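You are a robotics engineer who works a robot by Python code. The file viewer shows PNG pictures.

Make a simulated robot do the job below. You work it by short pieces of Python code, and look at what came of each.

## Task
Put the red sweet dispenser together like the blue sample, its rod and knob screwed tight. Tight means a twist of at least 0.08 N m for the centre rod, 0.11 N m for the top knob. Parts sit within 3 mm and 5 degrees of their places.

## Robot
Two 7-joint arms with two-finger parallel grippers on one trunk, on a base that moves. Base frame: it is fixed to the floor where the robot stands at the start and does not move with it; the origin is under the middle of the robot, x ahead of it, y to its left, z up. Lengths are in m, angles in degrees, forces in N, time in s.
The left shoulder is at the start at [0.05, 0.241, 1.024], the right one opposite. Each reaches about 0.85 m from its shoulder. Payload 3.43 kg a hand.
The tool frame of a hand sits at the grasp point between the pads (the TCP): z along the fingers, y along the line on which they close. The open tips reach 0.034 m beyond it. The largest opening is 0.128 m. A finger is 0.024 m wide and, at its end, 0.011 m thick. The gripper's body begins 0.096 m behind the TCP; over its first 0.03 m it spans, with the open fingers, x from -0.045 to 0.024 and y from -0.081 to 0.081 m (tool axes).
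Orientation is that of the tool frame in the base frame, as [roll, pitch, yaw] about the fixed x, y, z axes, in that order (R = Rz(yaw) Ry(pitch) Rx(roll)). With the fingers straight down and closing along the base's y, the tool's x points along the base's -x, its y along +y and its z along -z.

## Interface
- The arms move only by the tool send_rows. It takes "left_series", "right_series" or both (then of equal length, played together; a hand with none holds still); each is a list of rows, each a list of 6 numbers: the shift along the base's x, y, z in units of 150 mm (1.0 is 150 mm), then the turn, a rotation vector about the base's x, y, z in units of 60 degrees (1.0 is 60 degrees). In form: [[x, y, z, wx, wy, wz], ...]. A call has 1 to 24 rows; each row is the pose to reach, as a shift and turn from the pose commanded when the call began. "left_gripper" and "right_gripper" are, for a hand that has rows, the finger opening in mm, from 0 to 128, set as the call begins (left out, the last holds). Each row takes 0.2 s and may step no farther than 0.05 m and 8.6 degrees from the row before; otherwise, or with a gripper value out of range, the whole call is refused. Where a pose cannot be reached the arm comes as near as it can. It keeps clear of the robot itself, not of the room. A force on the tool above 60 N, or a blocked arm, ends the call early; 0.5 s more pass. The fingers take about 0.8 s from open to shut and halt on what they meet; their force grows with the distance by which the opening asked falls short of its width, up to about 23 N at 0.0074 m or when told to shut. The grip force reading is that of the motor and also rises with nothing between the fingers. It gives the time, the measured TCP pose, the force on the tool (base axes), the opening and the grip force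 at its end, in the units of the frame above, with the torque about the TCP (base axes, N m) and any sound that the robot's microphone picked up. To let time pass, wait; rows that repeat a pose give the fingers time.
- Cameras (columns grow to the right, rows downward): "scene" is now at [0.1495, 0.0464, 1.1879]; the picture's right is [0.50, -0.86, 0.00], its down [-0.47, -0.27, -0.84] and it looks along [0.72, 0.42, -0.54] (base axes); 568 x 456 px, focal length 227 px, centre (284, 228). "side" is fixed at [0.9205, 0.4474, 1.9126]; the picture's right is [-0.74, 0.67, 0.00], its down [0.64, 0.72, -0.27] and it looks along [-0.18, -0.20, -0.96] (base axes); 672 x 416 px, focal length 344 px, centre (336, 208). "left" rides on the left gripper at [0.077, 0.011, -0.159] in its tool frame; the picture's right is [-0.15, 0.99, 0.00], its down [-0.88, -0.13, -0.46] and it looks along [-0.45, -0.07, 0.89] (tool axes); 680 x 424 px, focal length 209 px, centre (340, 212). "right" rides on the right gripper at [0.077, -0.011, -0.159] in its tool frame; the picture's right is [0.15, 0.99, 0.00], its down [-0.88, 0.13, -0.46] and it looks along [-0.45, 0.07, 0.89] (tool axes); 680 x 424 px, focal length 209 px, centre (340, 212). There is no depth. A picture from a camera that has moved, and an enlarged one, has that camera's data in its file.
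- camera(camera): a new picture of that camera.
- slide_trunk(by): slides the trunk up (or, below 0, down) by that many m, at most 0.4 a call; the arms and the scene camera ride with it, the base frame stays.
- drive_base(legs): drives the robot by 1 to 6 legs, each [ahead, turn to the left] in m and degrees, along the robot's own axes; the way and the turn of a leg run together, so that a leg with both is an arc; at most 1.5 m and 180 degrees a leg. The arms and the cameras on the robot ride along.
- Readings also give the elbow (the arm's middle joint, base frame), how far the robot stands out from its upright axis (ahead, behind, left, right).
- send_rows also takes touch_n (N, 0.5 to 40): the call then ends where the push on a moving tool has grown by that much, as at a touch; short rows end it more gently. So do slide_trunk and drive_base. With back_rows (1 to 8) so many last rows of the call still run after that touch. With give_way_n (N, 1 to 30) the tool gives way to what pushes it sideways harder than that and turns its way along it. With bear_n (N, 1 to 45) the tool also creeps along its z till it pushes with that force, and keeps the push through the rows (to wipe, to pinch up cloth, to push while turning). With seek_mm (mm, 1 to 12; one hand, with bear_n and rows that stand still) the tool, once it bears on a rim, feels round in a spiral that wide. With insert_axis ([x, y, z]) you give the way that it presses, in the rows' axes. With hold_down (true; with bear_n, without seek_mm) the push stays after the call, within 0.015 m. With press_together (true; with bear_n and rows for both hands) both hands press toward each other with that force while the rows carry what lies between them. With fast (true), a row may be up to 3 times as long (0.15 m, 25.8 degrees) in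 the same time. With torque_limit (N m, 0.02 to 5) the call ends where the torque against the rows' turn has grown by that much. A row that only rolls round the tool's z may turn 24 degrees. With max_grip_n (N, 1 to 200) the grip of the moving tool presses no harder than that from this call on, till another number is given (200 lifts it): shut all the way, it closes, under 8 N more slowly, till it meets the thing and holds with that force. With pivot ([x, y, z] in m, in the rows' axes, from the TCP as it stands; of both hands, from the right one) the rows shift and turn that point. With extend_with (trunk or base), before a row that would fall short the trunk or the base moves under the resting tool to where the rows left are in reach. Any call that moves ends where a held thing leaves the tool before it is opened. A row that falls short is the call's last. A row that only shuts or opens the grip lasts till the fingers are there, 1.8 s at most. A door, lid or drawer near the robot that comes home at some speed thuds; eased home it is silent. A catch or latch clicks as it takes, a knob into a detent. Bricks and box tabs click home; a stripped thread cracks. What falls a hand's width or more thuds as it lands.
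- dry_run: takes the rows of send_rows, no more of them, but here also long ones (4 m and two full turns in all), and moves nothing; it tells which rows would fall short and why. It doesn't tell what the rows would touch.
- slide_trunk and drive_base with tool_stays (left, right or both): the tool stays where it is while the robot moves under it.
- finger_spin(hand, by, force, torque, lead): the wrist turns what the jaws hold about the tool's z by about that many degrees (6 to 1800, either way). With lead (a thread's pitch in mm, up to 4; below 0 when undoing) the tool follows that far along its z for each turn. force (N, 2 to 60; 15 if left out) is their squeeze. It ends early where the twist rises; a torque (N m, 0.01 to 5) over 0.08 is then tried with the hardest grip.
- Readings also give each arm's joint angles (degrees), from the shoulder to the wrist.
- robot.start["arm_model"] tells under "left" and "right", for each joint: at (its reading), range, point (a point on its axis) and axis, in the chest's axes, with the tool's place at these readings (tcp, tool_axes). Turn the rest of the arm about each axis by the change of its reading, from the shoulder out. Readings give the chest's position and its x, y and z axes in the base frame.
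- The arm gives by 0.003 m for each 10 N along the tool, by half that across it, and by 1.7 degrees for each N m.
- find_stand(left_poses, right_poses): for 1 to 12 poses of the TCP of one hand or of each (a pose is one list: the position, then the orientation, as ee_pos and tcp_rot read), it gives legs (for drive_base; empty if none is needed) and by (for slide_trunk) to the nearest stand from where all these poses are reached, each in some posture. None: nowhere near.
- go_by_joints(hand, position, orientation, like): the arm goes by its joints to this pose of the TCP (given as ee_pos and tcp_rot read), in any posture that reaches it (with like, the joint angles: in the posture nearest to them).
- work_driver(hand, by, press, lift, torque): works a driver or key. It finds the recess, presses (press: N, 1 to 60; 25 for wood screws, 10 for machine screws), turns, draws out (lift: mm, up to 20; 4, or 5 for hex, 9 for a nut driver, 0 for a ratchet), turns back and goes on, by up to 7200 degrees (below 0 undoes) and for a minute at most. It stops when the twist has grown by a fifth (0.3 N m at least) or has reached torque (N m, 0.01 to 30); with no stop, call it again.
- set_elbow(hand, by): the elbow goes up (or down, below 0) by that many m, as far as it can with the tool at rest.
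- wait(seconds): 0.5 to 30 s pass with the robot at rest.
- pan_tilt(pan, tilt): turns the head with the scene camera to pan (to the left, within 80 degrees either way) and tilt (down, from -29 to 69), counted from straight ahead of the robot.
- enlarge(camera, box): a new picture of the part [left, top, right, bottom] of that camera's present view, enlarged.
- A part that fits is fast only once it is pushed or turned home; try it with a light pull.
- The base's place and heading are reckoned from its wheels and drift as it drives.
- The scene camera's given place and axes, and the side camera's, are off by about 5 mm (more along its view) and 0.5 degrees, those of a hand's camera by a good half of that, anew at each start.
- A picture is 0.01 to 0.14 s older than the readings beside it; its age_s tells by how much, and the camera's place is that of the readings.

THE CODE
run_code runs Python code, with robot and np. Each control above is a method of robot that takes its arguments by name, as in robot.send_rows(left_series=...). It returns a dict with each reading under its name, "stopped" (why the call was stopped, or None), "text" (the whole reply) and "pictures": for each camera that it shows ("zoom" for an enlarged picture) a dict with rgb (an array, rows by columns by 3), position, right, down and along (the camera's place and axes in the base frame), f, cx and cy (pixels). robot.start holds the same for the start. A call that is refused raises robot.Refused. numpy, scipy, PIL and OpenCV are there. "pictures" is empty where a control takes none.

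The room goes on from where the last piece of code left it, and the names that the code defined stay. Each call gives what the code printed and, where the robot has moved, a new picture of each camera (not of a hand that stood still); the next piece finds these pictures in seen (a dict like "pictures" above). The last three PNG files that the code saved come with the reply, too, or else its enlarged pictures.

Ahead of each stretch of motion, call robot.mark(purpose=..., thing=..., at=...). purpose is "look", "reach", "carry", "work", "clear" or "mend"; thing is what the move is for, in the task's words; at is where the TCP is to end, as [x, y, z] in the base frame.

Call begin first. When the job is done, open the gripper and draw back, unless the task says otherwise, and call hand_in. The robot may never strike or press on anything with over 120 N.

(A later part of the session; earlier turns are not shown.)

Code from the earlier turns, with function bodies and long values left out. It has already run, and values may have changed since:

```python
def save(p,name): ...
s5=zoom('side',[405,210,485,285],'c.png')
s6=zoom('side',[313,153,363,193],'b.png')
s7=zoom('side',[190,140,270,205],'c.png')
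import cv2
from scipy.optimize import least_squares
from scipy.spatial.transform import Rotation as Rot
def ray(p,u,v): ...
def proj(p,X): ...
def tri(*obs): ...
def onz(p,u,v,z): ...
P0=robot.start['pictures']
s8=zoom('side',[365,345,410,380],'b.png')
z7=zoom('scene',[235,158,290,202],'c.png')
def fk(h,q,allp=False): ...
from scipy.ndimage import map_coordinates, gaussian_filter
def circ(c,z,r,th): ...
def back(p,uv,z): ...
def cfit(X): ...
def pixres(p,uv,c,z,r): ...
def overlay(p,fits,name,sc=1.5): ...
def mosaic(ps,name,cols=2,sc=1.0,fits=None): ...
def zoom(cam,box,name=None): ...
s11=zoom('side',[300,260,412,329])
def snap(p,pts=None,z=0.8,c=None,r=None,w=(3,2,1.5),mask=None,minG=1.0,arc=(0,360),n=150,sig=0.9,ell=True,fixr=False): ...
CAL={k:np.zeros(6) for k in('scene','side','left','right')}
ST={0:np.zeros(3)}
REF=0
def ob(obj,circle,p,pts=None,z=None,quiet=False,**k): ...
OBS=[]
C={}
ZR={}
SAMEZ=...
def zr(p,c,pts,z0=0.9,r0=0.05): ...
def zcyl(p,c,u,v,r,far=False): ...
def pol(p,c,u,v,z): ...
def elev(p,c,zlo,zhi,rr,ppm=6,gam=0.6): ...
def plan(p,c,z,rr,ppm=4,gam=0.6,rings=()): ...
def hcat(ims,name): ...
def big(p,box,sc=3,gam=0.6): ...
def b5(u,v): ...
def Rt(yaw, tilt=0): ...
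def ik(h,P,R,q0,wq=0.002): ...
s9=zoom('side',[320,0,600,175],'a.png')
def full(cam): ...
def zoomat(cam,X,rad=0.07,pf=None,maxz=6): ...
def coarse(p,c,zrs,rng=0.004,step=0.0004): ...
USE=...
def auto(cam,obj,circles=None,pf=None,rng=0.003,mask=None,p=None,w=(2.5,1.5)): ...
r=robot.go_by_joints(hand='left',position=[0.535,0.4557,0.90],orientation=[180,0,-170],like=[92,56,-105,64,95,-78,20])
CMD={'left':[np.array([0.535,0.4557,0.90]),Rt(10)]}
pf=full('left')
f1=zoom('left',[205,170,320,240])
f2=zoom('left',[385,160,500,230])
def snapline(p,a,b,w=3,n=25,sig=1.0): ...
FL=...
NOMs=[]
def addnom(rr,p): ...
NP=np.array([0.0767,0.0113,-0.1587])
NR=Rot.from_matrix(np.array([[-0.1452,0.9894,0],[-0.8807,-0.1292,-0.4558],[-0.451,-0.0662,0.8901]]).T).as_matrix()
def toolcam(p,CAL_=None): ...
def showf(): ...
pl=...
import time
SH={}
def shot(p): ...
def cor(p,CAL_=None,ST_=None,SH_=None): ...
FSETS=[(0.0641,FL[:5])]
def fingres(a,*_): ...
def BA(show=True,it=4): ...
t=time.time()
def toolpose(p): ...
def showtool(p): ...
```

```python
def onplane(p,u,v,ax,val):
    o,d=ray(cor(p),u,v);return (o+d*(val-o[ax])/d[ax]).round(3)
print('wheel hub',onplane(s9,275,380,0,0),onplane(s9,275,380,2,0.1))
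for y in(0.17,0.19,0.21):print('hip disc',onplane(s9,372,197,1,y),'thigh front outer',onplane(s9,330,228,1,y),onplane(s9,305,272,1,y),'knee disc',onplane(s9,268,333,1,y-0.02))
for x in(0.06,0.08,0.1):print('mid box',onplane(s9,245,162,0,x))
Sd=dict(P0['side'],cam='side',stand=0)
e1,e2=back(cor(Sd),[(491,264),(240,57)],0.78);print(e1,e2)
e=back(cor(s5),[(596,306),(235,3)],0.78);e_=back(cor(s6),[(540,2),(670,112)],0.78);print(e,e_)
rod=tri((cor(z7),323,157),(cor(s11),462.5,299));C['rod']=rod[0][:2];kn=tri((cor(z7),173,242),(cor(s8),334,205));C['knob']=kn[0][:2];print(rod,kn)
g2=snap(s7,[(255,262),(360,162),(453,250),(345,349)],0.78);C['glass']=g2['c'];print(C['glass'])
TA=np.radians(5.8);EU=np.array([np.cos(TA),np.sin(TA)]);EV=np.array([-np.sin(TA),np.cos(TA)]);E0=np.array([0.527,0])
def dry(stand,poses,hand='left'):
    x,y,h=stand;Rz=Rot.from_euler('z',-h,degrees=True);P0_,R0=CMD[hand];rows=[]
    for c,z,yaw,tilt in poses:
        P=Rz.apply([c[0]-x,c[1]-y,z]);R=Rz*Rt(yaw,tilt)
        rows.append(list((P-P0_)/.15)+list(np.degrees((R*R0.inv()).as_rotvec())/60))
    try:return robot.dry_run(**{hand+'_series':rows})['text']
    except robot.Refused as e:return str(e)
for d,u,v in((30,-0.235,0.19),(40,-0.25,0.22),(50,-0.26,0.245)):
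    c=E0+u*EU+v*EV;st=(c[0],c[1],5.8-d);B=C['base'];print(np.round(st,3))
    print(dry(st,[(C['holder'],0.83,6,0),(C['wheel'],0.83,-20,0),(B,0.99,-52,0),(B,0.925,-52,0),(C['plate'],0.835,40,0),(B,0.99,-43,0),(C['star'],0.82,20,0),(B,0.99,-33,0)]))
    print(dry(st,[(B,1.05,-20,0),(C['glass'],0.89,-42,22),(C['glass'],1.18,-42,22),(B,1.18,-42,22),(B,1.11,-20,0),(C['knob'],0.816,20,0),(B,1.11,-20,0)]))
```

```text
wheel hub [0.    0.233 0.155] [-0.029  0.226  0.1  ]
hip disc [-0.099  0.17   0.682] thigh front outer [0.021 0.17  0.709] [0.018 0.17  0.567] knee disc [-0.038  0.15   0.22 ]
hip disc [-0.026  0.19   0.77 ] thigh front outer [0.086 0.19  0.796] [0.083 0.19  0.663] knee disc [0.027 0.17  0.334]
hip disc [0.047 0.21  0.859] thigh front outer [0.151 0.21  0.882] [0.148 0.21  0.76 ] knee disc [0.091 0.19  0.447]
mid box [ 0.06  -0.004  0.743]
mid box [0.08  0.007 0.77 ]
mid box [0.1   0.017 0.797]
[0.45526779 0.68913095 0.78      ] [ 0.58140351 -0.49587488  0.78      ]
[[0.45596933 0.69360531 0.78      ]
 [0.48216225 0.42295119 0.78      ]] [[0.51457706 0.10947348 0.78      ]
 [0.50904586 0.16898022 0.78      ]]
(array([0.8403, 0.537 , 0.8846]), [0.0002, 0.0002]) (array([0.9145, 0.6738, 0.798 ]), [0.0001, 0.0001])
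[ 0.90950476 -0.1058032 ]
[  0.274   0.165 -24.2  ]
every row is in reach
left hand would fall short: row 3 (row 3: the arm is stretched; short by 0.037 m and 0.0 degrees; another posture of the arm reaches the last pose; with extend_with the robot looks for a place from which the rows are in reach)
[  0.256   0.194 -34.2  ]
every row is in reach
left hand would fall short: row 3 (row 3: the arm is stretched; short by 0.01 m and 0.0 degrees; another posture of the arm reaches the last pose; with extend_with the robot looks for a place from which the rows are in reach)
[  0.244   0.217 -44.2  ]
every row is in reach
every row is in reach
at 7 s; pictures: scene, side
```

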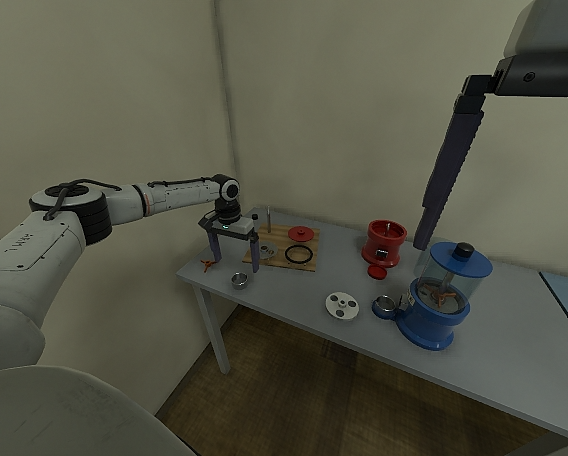

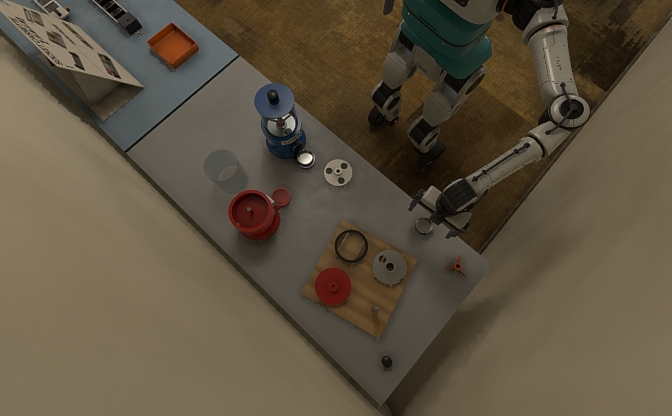

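```python
from scipy.spatial.transform import Slerp
def brief(r):
    print('t',r['clock'],'stop',r['stopped'],'pos',r['left_ee_pos'],r['left_tcp_rot'],'F',r['left_force'],'M',r['left_moment'],'w',r['left_grip_width'],r['left_grip_force'],'q',r['left_joint angles'],'elb',r['left_elbow'],'chest',r['chest position'])
    keys=set(robot.start.keys())
    for l in r['text'].split('\n'):
        if l.split(':')[0] not in keys and l.strip():print('   >',l)
def path(wps,step=0.04,astep=7.5,blend=0.04,hand='left',nmin=2):
    P=[CMD[hand][0]]+[np.array(w[0],float) for w in wps];R=[CMD[hand][1]]
    for w in wps:R.append(w[1] if w[1] is not None else R[-1])
    V=[np.r_[p,np.degrees((r*R[0].inv()).as_rotvec())*step/astep] for p,r in zip(P,R)]
    nrm=lambda d:max(np.linalg.norm(d[:3]),np.linalg.norm(d[3:]),1e-9)
    pts=[V[0]]
    for i in range(1,len(V)-1):
        a,b=V[i-1]-V[i],V[i+1]-V[i];A=V[i]+a*min(blend/nrm(a),.5);Bq=V[i]+b*min(blend/nrm(b),.5)
        pts+=[(1-t)**2*A+2*t*(1-t)*V[i]+t*t*Bq for t in np.linspace(0,1,12)]
    pts.append(V[-1]);pts=np.array(pts);s=np.r_[0,np.cumsum([nrm(d) for d in np.diff(pts,axis=0)])]
    n=max(nmin,int(np.ceil(s[-1]/step)))
    while True:
        v=np.minimum(1,np.minimum(np.arange(n)+.7,np.arange(n)[::-1]+.7)/2.5)
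        if s[-1]*v.max()/v.sum()<=step:break
        n+=1
    t=np.cumsum(v)/v.sum()*s[-1];Q=np.stack([np.interp(t,s,pts[:,k]) for k in range(6)],1)
    return [(q[:3],Rot.from_rotvec(np.radians(q[3:]*astep/step))*R[0]) for q in Q]
def torows(poses,hand='left'):
    P,R=CMD[hand];return [[float(x) for x in np.r_[(p-P)/.15,np.degrees((r*R.inv()).as_rotvec())/60]] for p,r in poses]
def move(wps,grip=None,step=0.04,astep=7.5,blend=0.04,nmin=2,**k):
    global last
    poses=path(wps,step,astep,blend,nmin=nmin)
    for i in range(0,len(poses),24):
        ch=poses[i:i+24];a=dict(left_series=torows(ch),**k)
        if grip is not None:a['left_gripper']=grip
        last=robot.send_rows(**a);brief(last)
        if last['stopped']:
            CMD['left']=[np.array(last['left_ee_pos']),Rot.from_euler('xyz',last['left_tcp_rot'],degrees=True)];break
        CMD['left']=[ch[-1][0].copy(),ch[-1][1]]
    return last
def grip(w,**k):
    global last
    last=robot.send_rows(left_series=[[0]*6],left_gripper=w,**k);brief(last);return last
robot.mark(purpose='reach',thing='cup of the red dispenser',at=[0.534,0.453,0.826])
move([([0.5342,0.4532,0.826],Rt(10))],grip=74,step=0.025)
p=auto('left','cup');BA(['cup']);P,R=showtool(p);print('cup-tool',(C['cup']-P[:2])*1e3)
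if np.linalg.norm(C['cup']-P[:2])<0.003 and not last['stopped']: grip(0,max_grip_n=15)
```

```text
t 9.0 stop None pos [0.5346, 0.4533, 0.8258] [180.0, 0.0, -170.3] F [-0.5, -0.3, -0.7] M [0.0, -0.01, 0.0] w 0.0734 0.1 q [80.2, 52.1, -101.9, 60.4, 94.6, -70.0, 17.9] elb [0.2514, 0.4747, 1.1634] chest [0.0005, 0.0007, 1.2027]
   > left joints allow a turn about the tool's z of: [190.0, -150.0]
72 cup rimi left d [-0.9  0.1] dr 0.1 n 150 rms 0.29
left [-4.   0.5  1.7] [0.31 0.07 0.1 ] sd [0.3 0.7 1.3]
cup [0.5332 0.4532] [0.5 0.3] {'rimi': (0.8075, 0.0255)}
bad []
tool [0.5325 0.4539 0.8266] minus cmd [-1.7  0.7  0.6] [ 0.04  0.09 -0.32]
cup-tool [ 0.67135634 -0.72602948]
t 10.3 stop None pos [0.5347, 0.4536, 0.826] [-180.0, 0.0, -170.2] F [-1.6, -0.2, 0.4] M [0.0, 0.0, -0.03] w 0.0539 13.5 q [80.1, 52.1, -101.8, 60.4, 94.5, -70.0, 17.9] elb [0.2514, 0.4747, 1.1634] chest [0.0005, 0.0008, 1.2028]
   > left_mean force: [0.08, 0.13, 0.15]
   > right_mean force: [0.07, 0.04, 0.17]
   > left joints allow a turn about the tool's z of: [190.0, -150.0]
at 10 s; pictures: scene, left, side, 078_zoom.png
```

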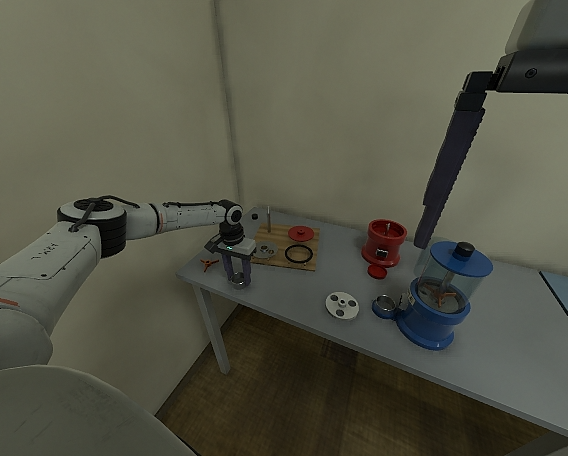

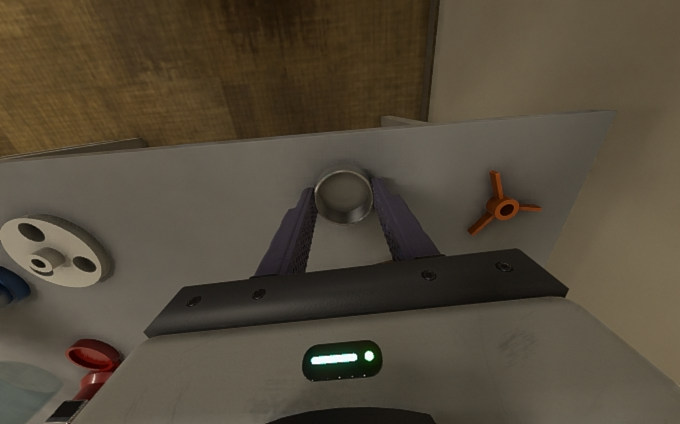

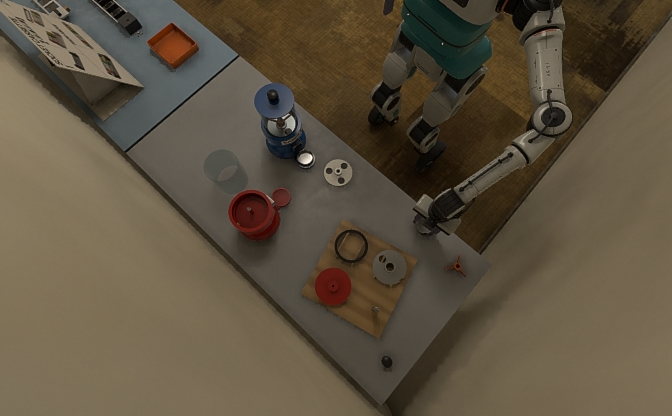

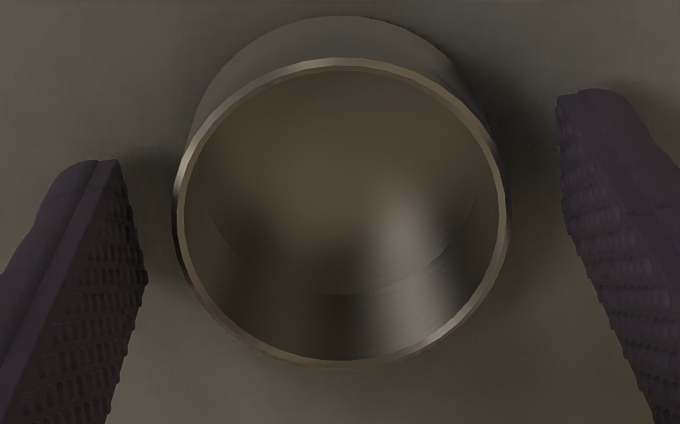

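```python
pf=full('left');addnom(last,pf);addnom(r,f1);addnom(robot.start,P0['left'])
pl=[auto('left','wheel',pf=pf),auto('left','star',['bore','hub'],pf=pf),auto('left','holder',pf=pf,rng=0.005)]
starpic=zoomat('left',np.r_[C['star'],0.79],0.05,pf)
robot.mark(purpose='carry',thing='cup to its holder on the red base',at=[0.8245,0.0595,0.831])
move([([0.534,0.453,0.90],None),([0.55,0.28,1.0],Rt(50))])
pf=full('left');addnom(last,pf);print([n[0].round(4) for n in NOMs])
pl+=[auto('left','wheel',pf=pf),auto('left','star',['bore','hub'],pf=pf)]
BA();showtool(pf)
def simdrive(legs,pts):
    x=np.array([0,0,0.]);out={k:-9 for k in pts}
    for a,t in legs:
        for i in range(100):
            h=x[2]+np.radians(t)/200;x+=[a/100*np.cos(h),a/100*np.sin(h),np.radians(t)/100]
            R=np.array([[np.cos(x[2]),-np.sin(x[2])],[np.sin(x[2]),np.cos(x[2])]])
            for k,p in pts.items():out[k]=max(out[k],(x[:2]+R@p[:2]-E0)@EV)
    return x[:2].round(3),np.degrees(x[2]).round(1),{k:round(float(v),3) for k,v in out.items()}
T=CMD['left'][0];pts=dict(elb=np.array(last['left_elbow']),hand=T,handL=T+Rt(50).apply([-0.03,0.1,0]))
for half in(15,25,35,45):
    ch=np.hypot(0.244,0.217);L=ch*np.radians(half)/np.sin(np.radians(half));print(half,simdrive([[0,41.6+half],[L,-2*half],[0,-44-(41.6-half)]],pts))
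save(pf,'a.png')
```

```text
73 wheel top left d [-0.7 -0.7] dr 0.0 n 140 rms 0.32
74 wheel bore left d [-0.6 -0.7] dr 0.0 n 150 rms 0.24
75 star bore left d [-0.4  0.7] dr 0.1 n 150 rms 0.24
76 star hub left d [-0.4  0.7] dr 0.0 n 147 rms 0.23
77 holder rimi left d [-0.7 -0.4] dr -0.0 n 150 rms 0.28
t 12.6 stop None pos [0.5509, 0.2789, 1.0006] [179.9, 0.1, -130.2] F [-0.3, 0.0, 0.0] M [0.03, -0.03, -0.04] w 0.0538 13.2 q [98.2, 41.7, -97.3, 76.5, 96.3, -89.8, 84.2] elb [0.2914, 0.4333, 1.2375] chest [0.0003, -0.0006, 1.2031]
   > left joints allow a turn about the tool's z of: [250.0, -90.0]
[array([ 0.0791,  0.0122, -0.1598]), array([ 0.0765,  0.0113, -0.1591]), array([ 0.077 ,  0.013 , -0.1577]), array([ 0.0759,  0.0124, -0.1589])]
78 wheel top left d [ 0.8 -0.8] dr 0.1 n 150 rms 0.24
79 wheel bore left d [ 0.9 -0.8] dr 0.0 n 150 rms 0.21
80 star bore left d [-0.5 -2.6] dr -0.2 n 27 rms 0.44
  dropped
80 star hub left d [-0.6 -2.6] dr -0.4 n 15 rms 0.43
  dropped
scene [ 0.7  0.7 -8.4] [-0.49 -0.61  0.06] sd [1.1 1.4 1. ]
side [1.3 1.4 3.1] [-0.15 -0.02 -0.32] sd [1.9 2.1 1.7]
left [-4.1  0.4  1.8] [0.29 0.08 0.06] sd [0.3 0.7 1.3]
right [ 1.7 -1.2 -0.2] [ 0.05  0.16 -0.1 ] sd [1.1 1.6 1.7]
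base [0.9305 0.0714] [0.9 0.8] {'rimi': (0.9079, 0.0558), 'rimo': (0.9079, 0.0658)}
blue [ 0.6745 -0.097 ] [1.  0.6] {'lid': (1.0356, 0.0579)}
cup [0.5331 0.4531] [0.4 0.3] {'rimi': (0.8078, 0.0255)}
holder [0.824  0.0601] [0.8 0.6] {'rimi': (0.793, 0.0283)}
lid [0.8876 0.4005] [0.6 0.6] {'bore': (0.812, 0.0042), 'hub': (0.812, 0.016), 'top': (0.8, 0.0579)}
plate [0.7123 0.4762] [0.5 0.4] {'bore': (0.8075, 0.0135), 'hub': (0.8075, 0.0179), 'top': (0.799, 0.0548)}
ring [0.759  0.3443] [0.5 0.5] {'in': (0.801, 0.0459), 'out': (0.801, 0.0547)}
star [0.5458 0.6196] [0.5 0.4] {'bore': (0.795, 0.0068), 'hub': (0.795, 0.0115)}
wheel [0.6184 0.1218] [0.6 0.4] {'bore': (0.8042, 0.0067), 'hub': (0.8042, 0.0125), 'top': (0.7912, 0.0494)}
bad []
tool [0.5499 0.2807 1.0005] minus cmd [-0.1  0.7  0.5] [ 0.21  0.1  -0.17]
15 (array([0.244, 0.217]), np.float64(-44.0), {'elb': 0.753, 'hand': 0.719, 'handL': 0.768})
25 (array([0.244, 0.217]), np.float64(-44.0), {'elb': 0.735, 'hand': 0.729, 'handL': 0.765})
35 (array([0.244, 0.217]), np.float64(-44.0), {'elb': 0.734, 'hand': 0.748, 'handL': 0.777})
45 (array([0.244, 0.217]), np.float64(-44.0), {'elb': 0.742, 'hand': 0.767, 'handL': 0.791})
at 13 s; pictures: scene, left, side, a.png
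```

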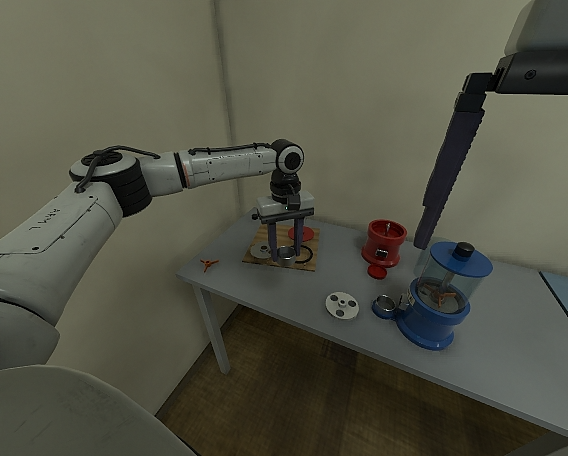

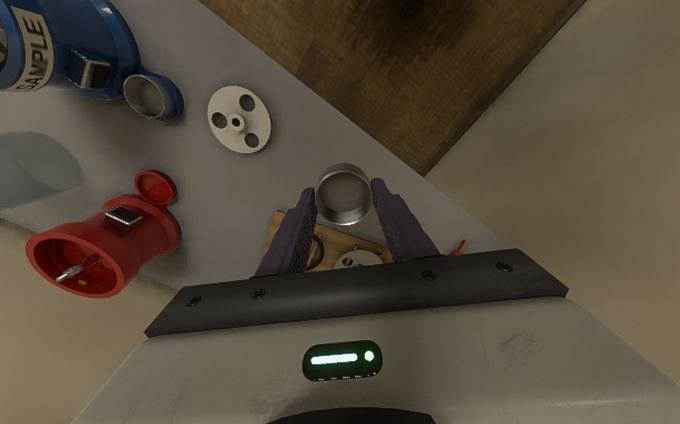

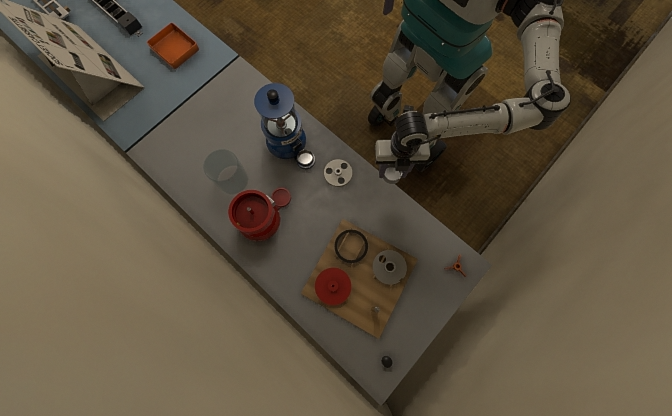

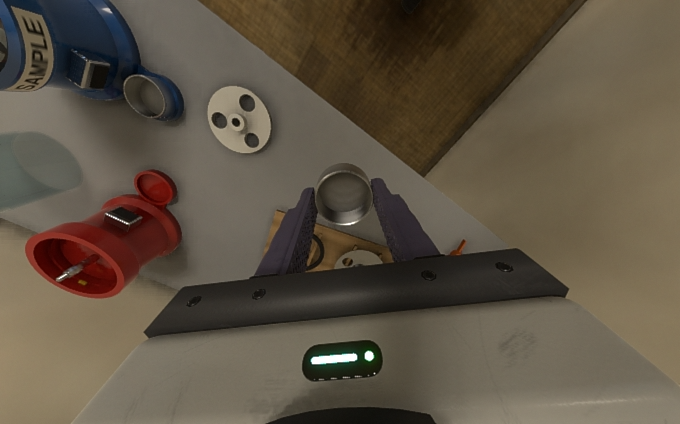

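```python
w1=zoom('left',[400,60,600,185]);pl=[auto('left','base',pf=pf),auto('left','holder',pf=pf)]
BA(['base','holder'])
w2=zoom('side',[470,170,600,270])
hcat([big(w1,[0,0,680,424],1,0.5),big(w2,[0,0,672,416],1,0.5)],'a.png');mosaic(pl,'b.png')
basepic=pl[0]
```

```text
80 base rimo left d [-0.1  0.2] dr -0.1 n 149 rms 0.3
81 base rimi left d [-0.1  0.2] dr -0.1 n 150 rms 0.29
82 holder rimi left d [0.1 0.2] dr 0.0 n 150 rms 0.22
left [-4.1  0.4  1.9] [0.29 0.07 0.05] sd [0.2 0.7 1.3]
base [0.9306 0.0714] [0.8 0.8] {'rimi': (0.9079, 0.0558), 'rimo': (0.9079, 0.0658)}
holder [0.8241 0.0602] [0.8 0.6] {'rimi': (0.7931, 0.0283)}
bad []
at 13 s; pictures: a.png, b.png
```

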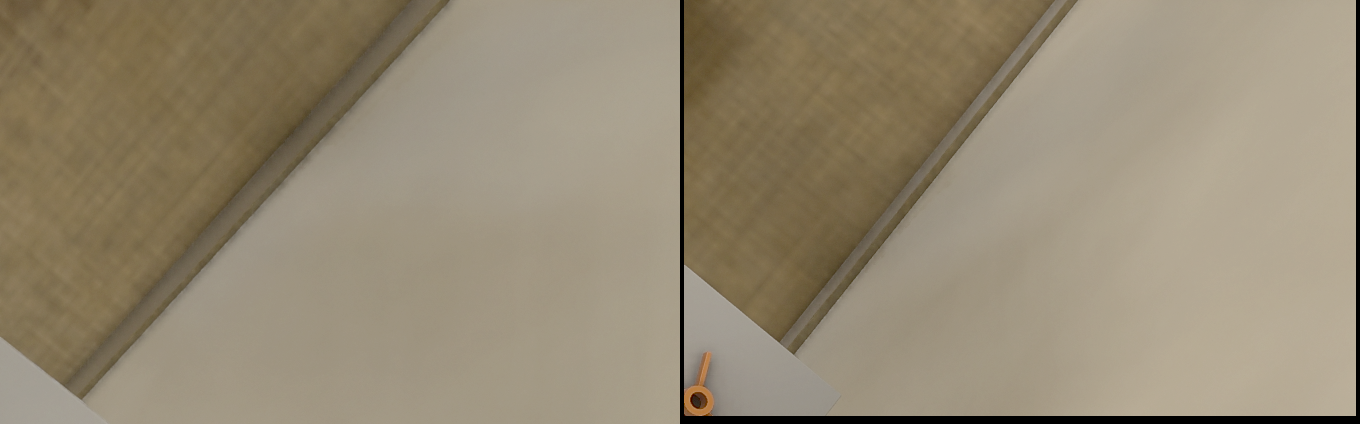

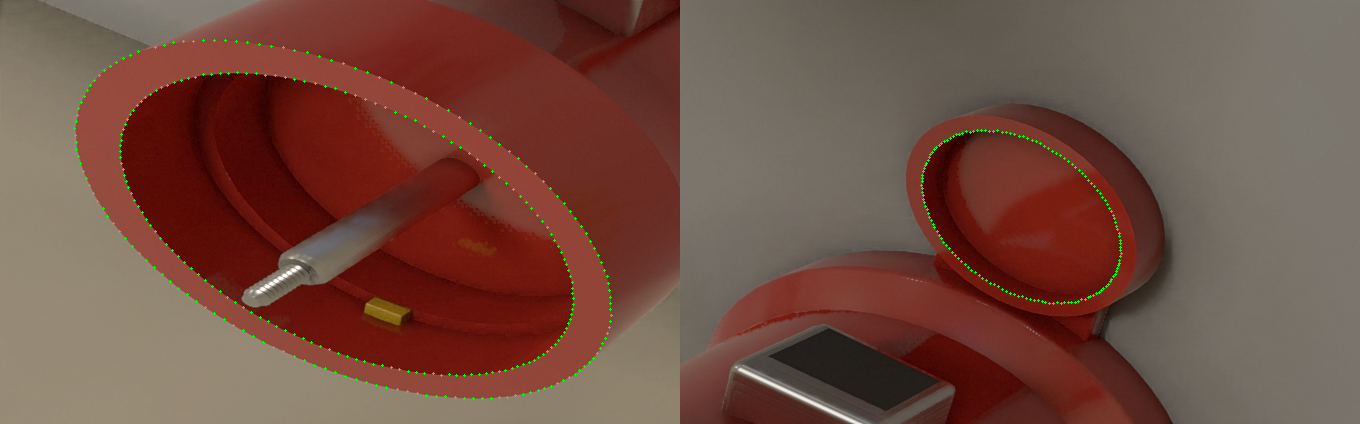

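```python
for z in(0,0.04,0.07,0.1):
    print(z,((back(cor(w1),[(83,398),(450,1)],z)[:,:2]-E0)@EV).round(3),((back(cor(w2),[(110,354),(394,1)],z)[:,:2]-E0)@EV).round(3))
print('key corners',[pol(basepic,C['base'],*a,0.895) for a in[(364,309),(374,300),(410,315),(400,325)]])
last=robot.set_elbow(hand='left',by=0.10);brief(last);print(last['stands out'])
pts['elb']=np.array(last['left_elbow'])
for half in(15,20,25,30):
    ch=np.hypot(0.244,0.217);L=ch*np.radians(half)/np.sin(np.radians(half));print(half,L,simdrive([[0,41.6+half],[L,-2*half],[0,-44-(41.6-half)]],pts))
```

```text
0 [0.839 0.838] [0.819 0.818]
0.04 [0.818 0.817] [0.81  0.809]
0.07 [0.802 0.801] [0.804 0.803]
0.1 [0.787 0.785] [0.797 0.796]
key corners [(0.054, 0.9), (0.0478, 2.7), (0.049, 14.4), (0.0553, 11.4)]
t 14.1 stop None pos [0.5512, 0.2785, 1.001] [-180.0, 0.0, -130.2] F [0.9, -0.6, -0.2] M [0.03, -0.02, 0.0] w 0.0538 12.9 q [121.3, 31.7, -139.1, 76.5, 125.0, -69.4, 76.4] elb [0.2887, 0.3936, 1.3298] chest [0.0004, -0.0009, 1.2035]
[0.617, 0.28, 0.466, 0.379]
15 0.3302949382190309 (array([0.244, 0.217]), np.float64(-44.0), {'elb': 0.715, 'hand': 0.719, 'handL': 0.768})
20 0.33326154294425486 (array([0.244, 0.217]), np.float64(-44.0), {'elb': 0.703, 'hand': 0.721, 'handL': 0.763})
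25 0.3371309613232655 (array([0.244, 0.217]), np.float64(-44.0), {'elb': 0.696, 'hand': 0.729, 'handL': 0.765})
30 0.3419464820481827 (array([0.244, 0.217]), np.float64(-44.0), {'elb': 0.695, 'hand': 0.738, 'handL': 0.77})
at 14 s; pictures: scene, side
```

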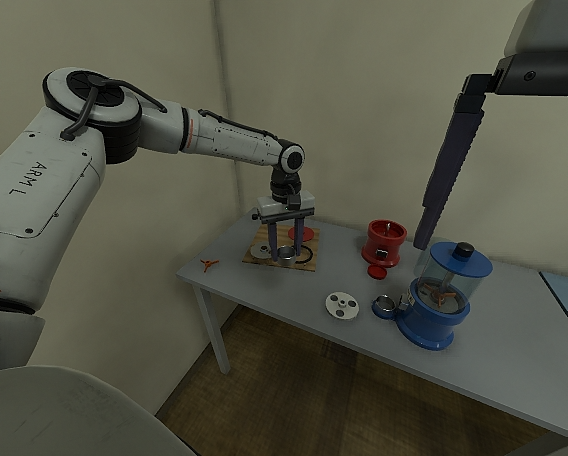

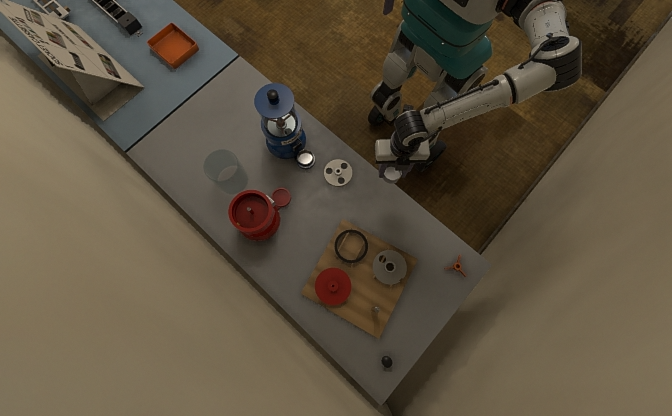

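```python
move([([0.49,0.17,1.15],Rt(50))]);print(last['stands out'])
T=CMD['left'][0];pts=dict(elb=np.array(last['left_elbow']),hand=T,handL=T+Rt(50).apply([-0.03,0.1,0]))
for half in(10,15,20,25,30):
    ch=np.hypot(0.244,0.217);L=ch*np.radians(half)/np.sin(np.radians(half));print(half,L,simdrive([[0,41.6+half],[L,-2*half],[0,-44-(41.6-half)]],pts))
pf=full('left');addnom(last,pf)
pl=[auto('left',o,pf=pf) for o in('base','holder','blue')]
BA(['base','holder']);showtool(pf);mosaic(pl,'a.png',cols=3,sc=0.6)
```

```text
t 15.9 stop None pos [0.4915, 0.1694, 1.1503] [179.9, -0.1, -130.2] F [-0.4, 0.3, -0.3] M [0.0, 0.0, -0.04] w 0.0538 13.9 q [129.1, 29.0, -115.8, 83.2, 123.7, -90.3, 96.2] elb [0.2726, 0.3738, 1.3732] chest [0.0013, 0.0001, 1.2049]
   > left joints allow a turn about the tool's z of: [270.0, -90.0]
[0.557, 0.28, 0.449, 0.379]
10 0.3281985512723131 (array([0.244, 0.217]), np.float64(-44.0), {'elb': 0.699, 'hand': 0.611, 'handL': 0.664})
15 0.3302949382190309 (array([0.244, 0.217]), np.float64(-44.0), {'elb': 0.691, 'hand': 0.593, 'handL': 0.642})
20 0.33326154294425486 (array([0.244, 0.217]), np.float64(-44.0), {'elb': 0.679, 'hand': 0.597, 'handL': 0.638})
25 0.3371309613232655 (array([0.244, 0.217]), np.float64(-44.0), {'elb': 0.672, 'hand': 0.606, 'handL': 0.64})
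30 0.3419464820481827 (array([0.244, 0.217]), np.float64(-44.0), {'elb': 0.671, 'hand': 0.617, 'handL': 0.646})
83 base rimo left d [ 2.2 -0.4] dr 0.2 n 150 rms 0.26
84 base rimi left d [ 2.2 -0.4] dr 0.2 n 150 rms 0.22
85 holder rimi left d [ 1.7 -0.5] dr 0.1 n 150 rms 0.23
86 blue lid left d [ 1.9 -0.7] dr 0.3 n 145 rms 0.27
left [-4.2  0.3  1.9] [0.28 0.1  0.01] sd [0.2 0.7 1.3]
base [0.9311 0.0717] [0.7 0.7] {'rimi': (0.9079, 0.0558), 'rimo': (0.9079, 0.0659)}
holder [0.8246 0.0604] [0.7 0.6] {'rimi': (0.7931, 0.0283)}
bad []
tool [0.4911 0.1706 1.1514] minus cmd [1.1 0.6 1.4] [ 0.08  0.09 -0.31]
at 16 s; pictures: scene, left, side, a.png
```

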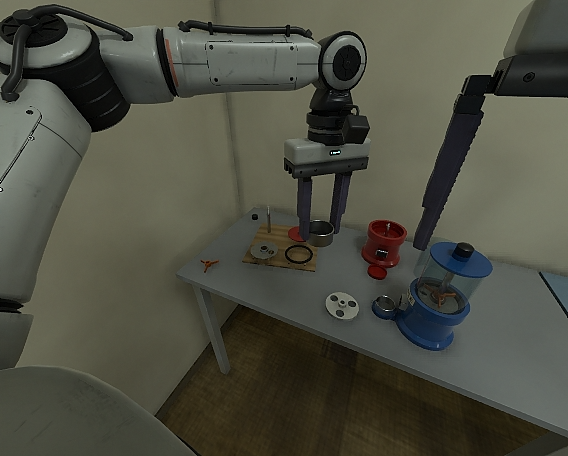

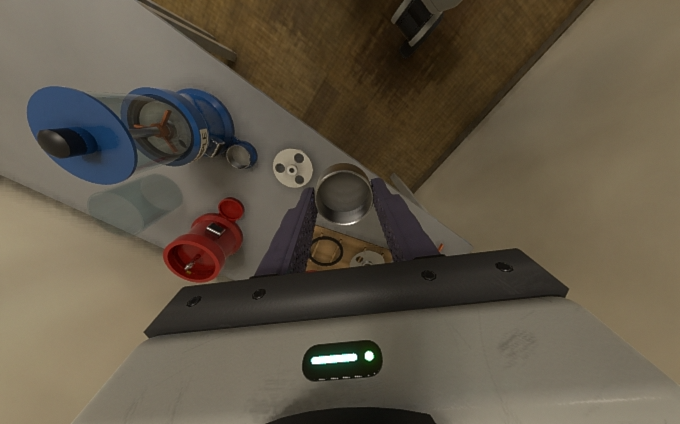

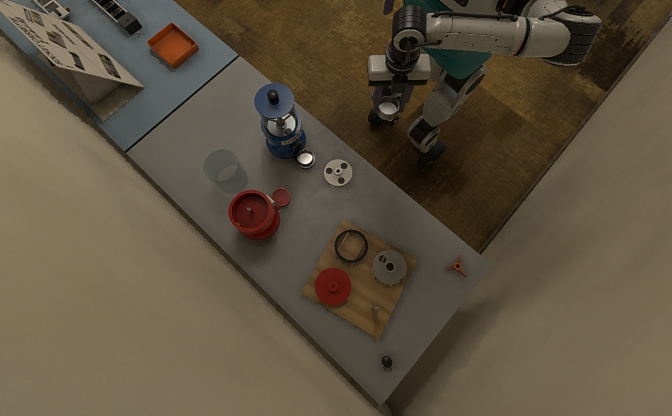

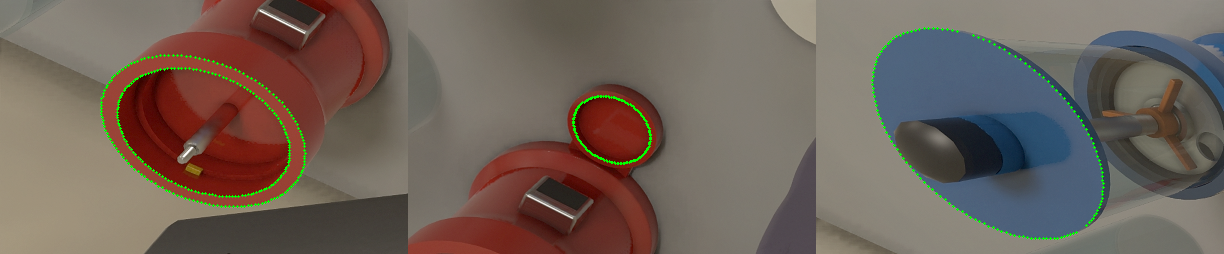

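```python
last=robot.drive_base(legs=[[0,65.6],[0.336,-48]]);brief(last);print(last['robot x, y, heading'])
STAND=1;ST[1]=np.zeros(3)
pf=full('scene');ps=[auto('scene',o,pf=pf,rng=0.025) for o in('plate','lid','star')]
pf=full('right');pr=[auto('right',o,pf=pf,rng=0.025) for o in('wheel',)]
BA(['base'])
s9=zoom('side',[360,20,640,260],'a.png');mosaic(ps+pr,'b.png',cols=4,sc=0.5);save(pf,'c.png')
```

```text
t 21.6 stop None pos [0.6597, 0.5352, 1.1506] [179.9, 0.1, -112.5] F [0.4, -0.1, -0.6] M [-0.01, 0.04, 0.01] w 0.0538 12.9 q [129.7, 28.9, -116.8, 83.5, 124.2, -89.6, 96.0] elb [0.389, 0.665, 1.3769] chest [0.2446, 0.2246, 1.2039]
[0.2458, 0.2241, 18.0]
87 plate top scene d [-7.2 14.1] dr -0.0 n 142 rms 0.21
88 plate bore scene d [-7.1 14.1] dr 0.1 n 150 rms 0.23
89 lid top scene d [-6.2 16.5] dr 0.0 n 139 rms 0.25
90 lid bore scene d [-6.2 16.4] dr 0.1 n 150 rms 0.2
91 star bore scene d [-8.9 11.9] dr -0.0 n 150 rms 0.19
92 wheel top right d [-1.  15.1] dr -0.1 n 150 rms 0.23
93 wheel bore right d [-1. 15.] dr -0.0 n 150 rms 0.2
left [-4.2  0.3  2.1] [0.28 0.1  0.  ] sd [0.2 0.7 1.3]
stand 1 [ 0.3 -5. ] -0.77
base [0.9311 0.0717] [0.7 0.7] {'rimi': (0.9078, 0.0558), 'rimo': (0.9077, 0.0658)}
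bad []
at 22 s; pictures: scene, right, left, side, a.png, b.png, c.png
```

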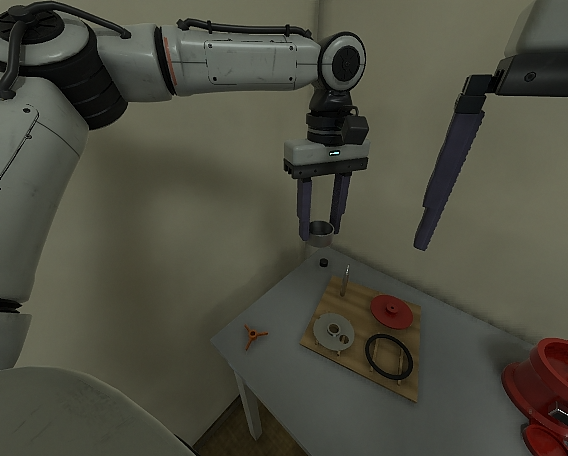

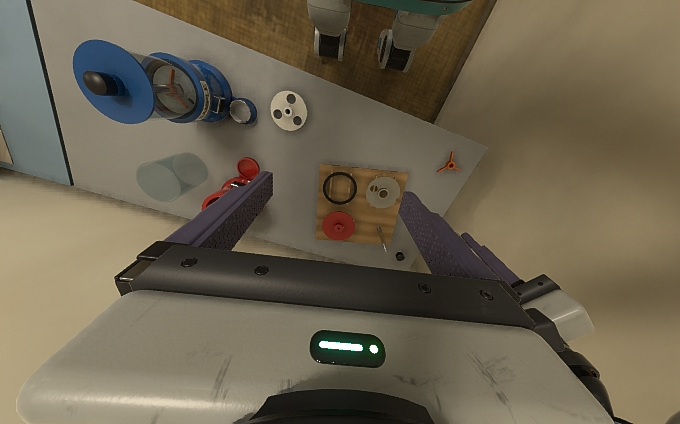

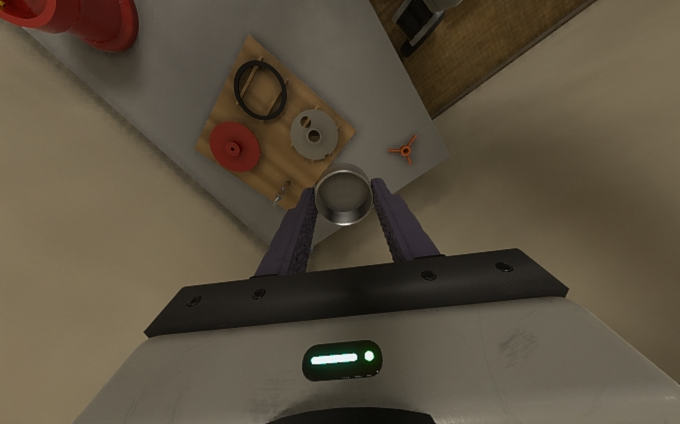

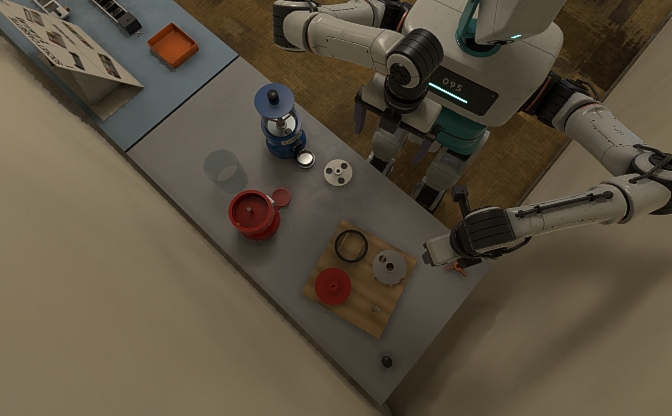

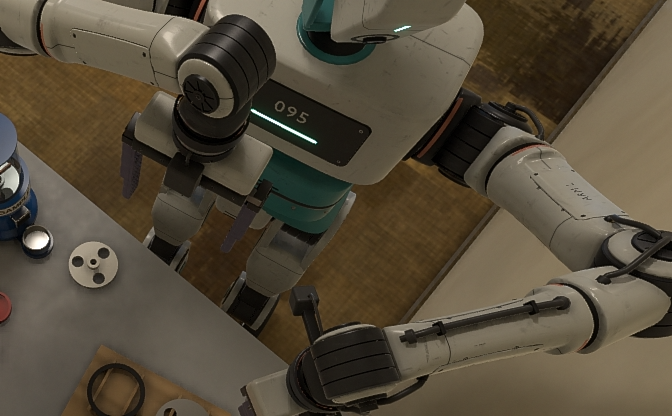

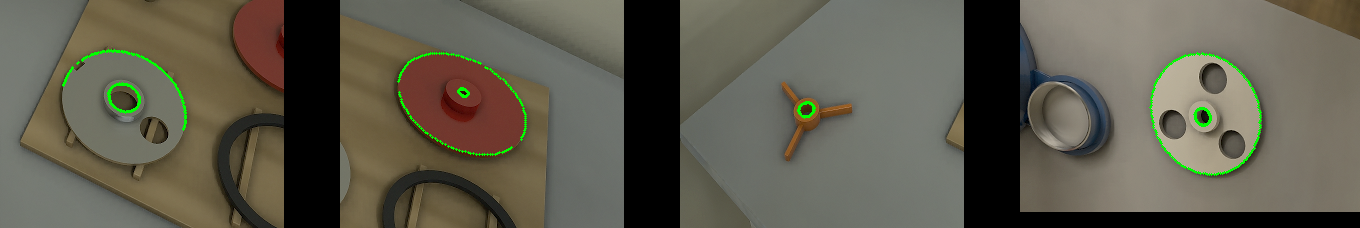

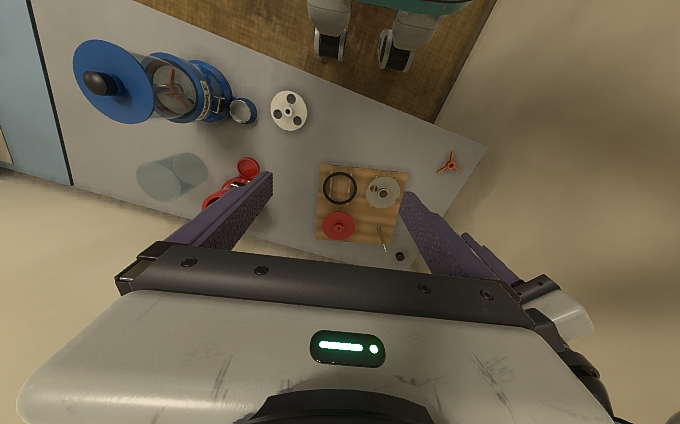

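```python
h=np.radians(17.2);Rr=np.array([[np.cos(h),np.sin(h)],[-np.sin(h),np.cos(h)]])
for uv in[(356,197),(340,225),(330,243),(308,280)]:
    print(uv,[(z,(Rr@(back(cor(s9),[uv],z)[0,:2]-[0.249,0.216])).round(3)) for z in(0.65,0.72,0.78,0.84)])
ZR['glass','top']=np.array([0.910,0.0548]);ZR['glass','bot']=np.array([0.7805,0.0548]);USE['glass']=['top']
ZR['rod','sh']=np.array([0.8845,0.0075]);ZR['knob','top']=np.array([0.7985,0.0155])
pg=auto('right','glass',['top','bot'],pf=pf,rng=0.004);auto('side','glass',['top','bot'],p=s7)
pf=full('left');pl=[auto('left',o,pf=pf,rng=0.004) for o in('plate','lid','star','ring')]
rodL=zoomat('left',np.r_[C['rod'],0.87],0.03,pf);rodS=zoomat('scene',np.r_[C['rod'],0.86],0.03);knobS=zoomat('scene',np.r_[C['knob'],0.79],0.03);knobR=zoomat('right',np.r_[C['knob'],0.82],0.03)
BA();mosaic([pg,rodL,rodS,knobR],'a.png')
```

```text
(356, 197) [(0.65, array([-0.188,  0.21 ])), (0.72, array([-0.138,  0.2  ])), (0.78, array([-0.095,  0.191])), (0.84, array([-0.052,  0.182]))]
(340, 225) [(0.65, array([-0.103,  0.209])), (0.72, array([-0.058,  0.198])), (0.78, array([-0.019,  0.19 ])), (0.84, array([0.02 , 0.181]))]
(330, 243) [(0.65, array([-0.05 ,  0.208])), (0.72, array([-0.008,  0.198])), (0.78, array([0.029, 0.189])), (0.84, array([0.065, 0.18 ]))]
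(308, 280) [(0.65, array([0.058, 0.204])), (0.72, array([0.094, 0.194])), (0.78, array([0.125, 0.186])), (0.84, array([0.156, 0.177]))]
94 glass top right d [0.6 1.1] dr -0.1 n 142 rms 0.21
95 glass bot right d [0.4 1.4] dr -0.2 n 126 rms 0.3
96 glass top side d [0.8 1.2] dr -0.1 n 136 rms 0.26
97 glass bot side d [0.5 1.4] dr -0.1 n 109 rms 0.3
98 plate top left d [-0.8 -0.7] dr 0.0 n 145 rms 0.25
99 plate bore left d [-0.8 -0.7] dr 0.0 n 141 rms 0.28
100 lid top left d [-0.8 -0.7] dr 0.0 n 133 rms 0.27
101 lid bore left d [-0.7 -0.7] dr 0.1 n 150 rms 0.19
102 star bore left d [-1.  -0.6] dr -0.0 n 150 rms 0.22
103 ring out left d [-0.8 -0.9] dr 0.1 n 147 rms 0.24
104 ring in left d [-0.8 -0.8] dr -0.1 n 145 rms 0.29
scene [ 1.1  0.6 -8.4] [-0.5  -0.64  0.01] sd [0.9 1.3 0.9]
side [1.6 1.3 2.8] [-0.17 -0.05 -0.37] sd [1.5 1.5 1.6]
left [-4.2  0.2  2.1] [0.26 0.09 0.01] sd [0.2 0.7 1.3]
right [ 2.  -0.5 -1.4] [ 0.13  0.07 -0.15] sd [0.8 1.3 1.5]
stand 1 [ 0.7 -4.8] -0.76
base [0.9311 0.0716] [0.7 0.7] {'rimi': (0.9078, 0.0558), 'rimo': (0.9078, 0.0659)}
blue [ 0.6752 -0.097 ] [0.7 0.5] {'lid': (1.0356, 0.0579)}
cup [0.5331 0.453 ] [0.4 0.3] {'rimi': (0.8076, 0.0255)}
glass [ 0.9102 -0.1049] [0.9 0.9] {'bot': (0.7799, 0.0547), 'top': (0.9099, 0.0547)}
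holder [0.8247 0.0602] [0.7 0.5] {'rimi': (0.7929, 0.0283)}
lid [0.8878 0.4008] [0.5 0.6] {'bore': (0.8117, 0.0043), 'hub': (0.8117, 0.016), 'top': (0.7997, 0.0579)}
plate [0.7124 0.4763] [0.5 0.4] {'bore': (0.8072, 0.0135), 'hub': (0.8072, 0.0179), 'top': (0.7987, 0.0548)}
ring [0.7593 0.3444] [0.4 0.4] {'in': (0.8007, 0.0458), 'out': (0.8007, 0.0548)}
star [0.5457 0.6196] [0.5 0.4] {'bore': (0.7947, 0.0068), 'hub': (0.7947, 0.0115)}
wheel [0.6189 0.1217] [0.5 0.3] {'bore': (0.8039, 0.0067), 'hub': (0.8039, 0.0125), 'top': (0.7909, 0.0495)}
bad []
at 22 s; pictures: a.png
```

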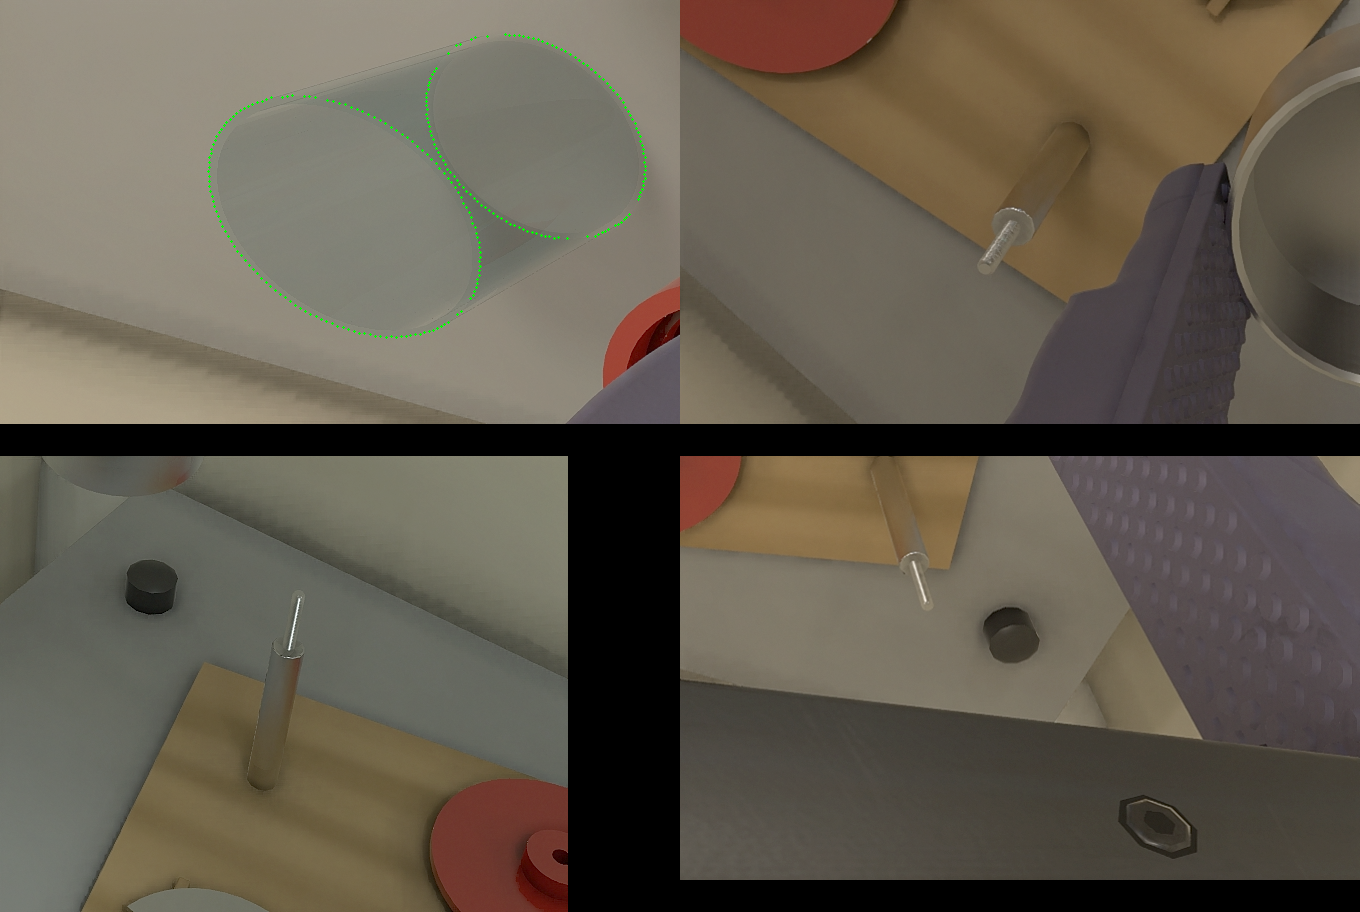

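```python
last=robot.drive_base(legs=[[0,-62]]);brief(last);print(last['robot x, y, heading'])
STAND=2;ST[2]=ST[1].copy()
pf=full('scene');ps=[auto('scene',o,pf=pf,rng=0.025) for o in('lid','wheel','holder')]
BA(['base'])
pf=full('left');addnom(last,pf);pl=[auto('left',o,pf=pf,rng=0.004) for o in('wheel',)]
BA(['base']);mosaic(ps+pl,'b.png',cols=4,sc=0.5)
def WZ():return Rot.from_euler('z',ST[STAND][2])
def toW(P):return WZ().apply(P)+[*ST[STAND][:2],0]
def toO(P):return WZ().inv().apply(np.array(P,float)-[*ST[STAND][:2],0])
def readpose(r):return [toW(r['left_ee_pos']),WZ()*Rot.from_euler('xyz',r['left_tcp_rot'],degrees=True)]
def yawof(R):return np.degrees((R*Rt(0).inv()).as_euler('xyz')).round(2)
a=readpose(last);b=toolpose(pf);print(a[0],yawof(a[1]),b[0],yawof(b[1]))
```

```text
t 24.9 stop None pos [0.7107, -0.0059, 1.1508] [-179.9, 0.1, -175.5] F [0.1, 0.1, 0.4] M [0.02, 0.02, -0.02] w 0.0538 14.1 q [129.7, 28.9, -116.7, 83.5, 124.2, -89.6, 96.0] elb [0.7037, 0.2956, 1.3756] chest [0.2443, 0.2246, 1.2039]
[0.2418, 0.2212, -45.1]
105 lid top scene d [  3.9 -15.4] dr 0.0 n 140 rms 0.23
106 lid bore scene d [  3.9 -15.4] dr 0.1 n 150 rms 0.21
107 wheel top scene d [-2.7 -9.3] dr 0.0 n 149 rms 0.24
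108 wheel bore scene d [-2.6 -9.3] dr 0.0 n 150 rms 0.2
109 holder rimi scene d [ -4.1 -14.2] dr 0.0 n 150 rms 0.21
left [-4.1  0.1  2.1] [0.25 0.09 0.01] sd [0.2 0.7 1.3]
stand 1 [ 0.6 -4.7] -0.76
stand 2 [ 6.4 -9.6] 0.56
base [0.9311 0.0716] [0.7 0.6] {'rimi': (0.9078, 0.0558), 'rimo': (0.9078, 0.0659)}
bad []
110 wheel top left d [-0.3  0.3] dr 0.0 n 147 rms 0.25
111 wheel bore left d [-0.3  0.4] dr -0.0 n 150 rms 0.2
left [-4.1  0.1  2.1] [0.25 0.08 0.01] sd [0.2 0.7 1.3]
stand 1 [ 0.7 -4.7] -0.76
stand 2 [ 6.5 -9.8] 0.56
base [0.9311 0.0715] [0.7 0.6] {'rimi': (0.9078, 0.0558), 'rimo': (0.9078, 0.0659)}
bad []
[ 0.71718338 -0.0087006   1.1508    ] [-0.1  -0.1   5.06] [ 0.7157118  -0.00841806  1.15064663] [-0.09 -0.14  4.96]
at 25 s; pictures: scene, right, left, side, b.png
```

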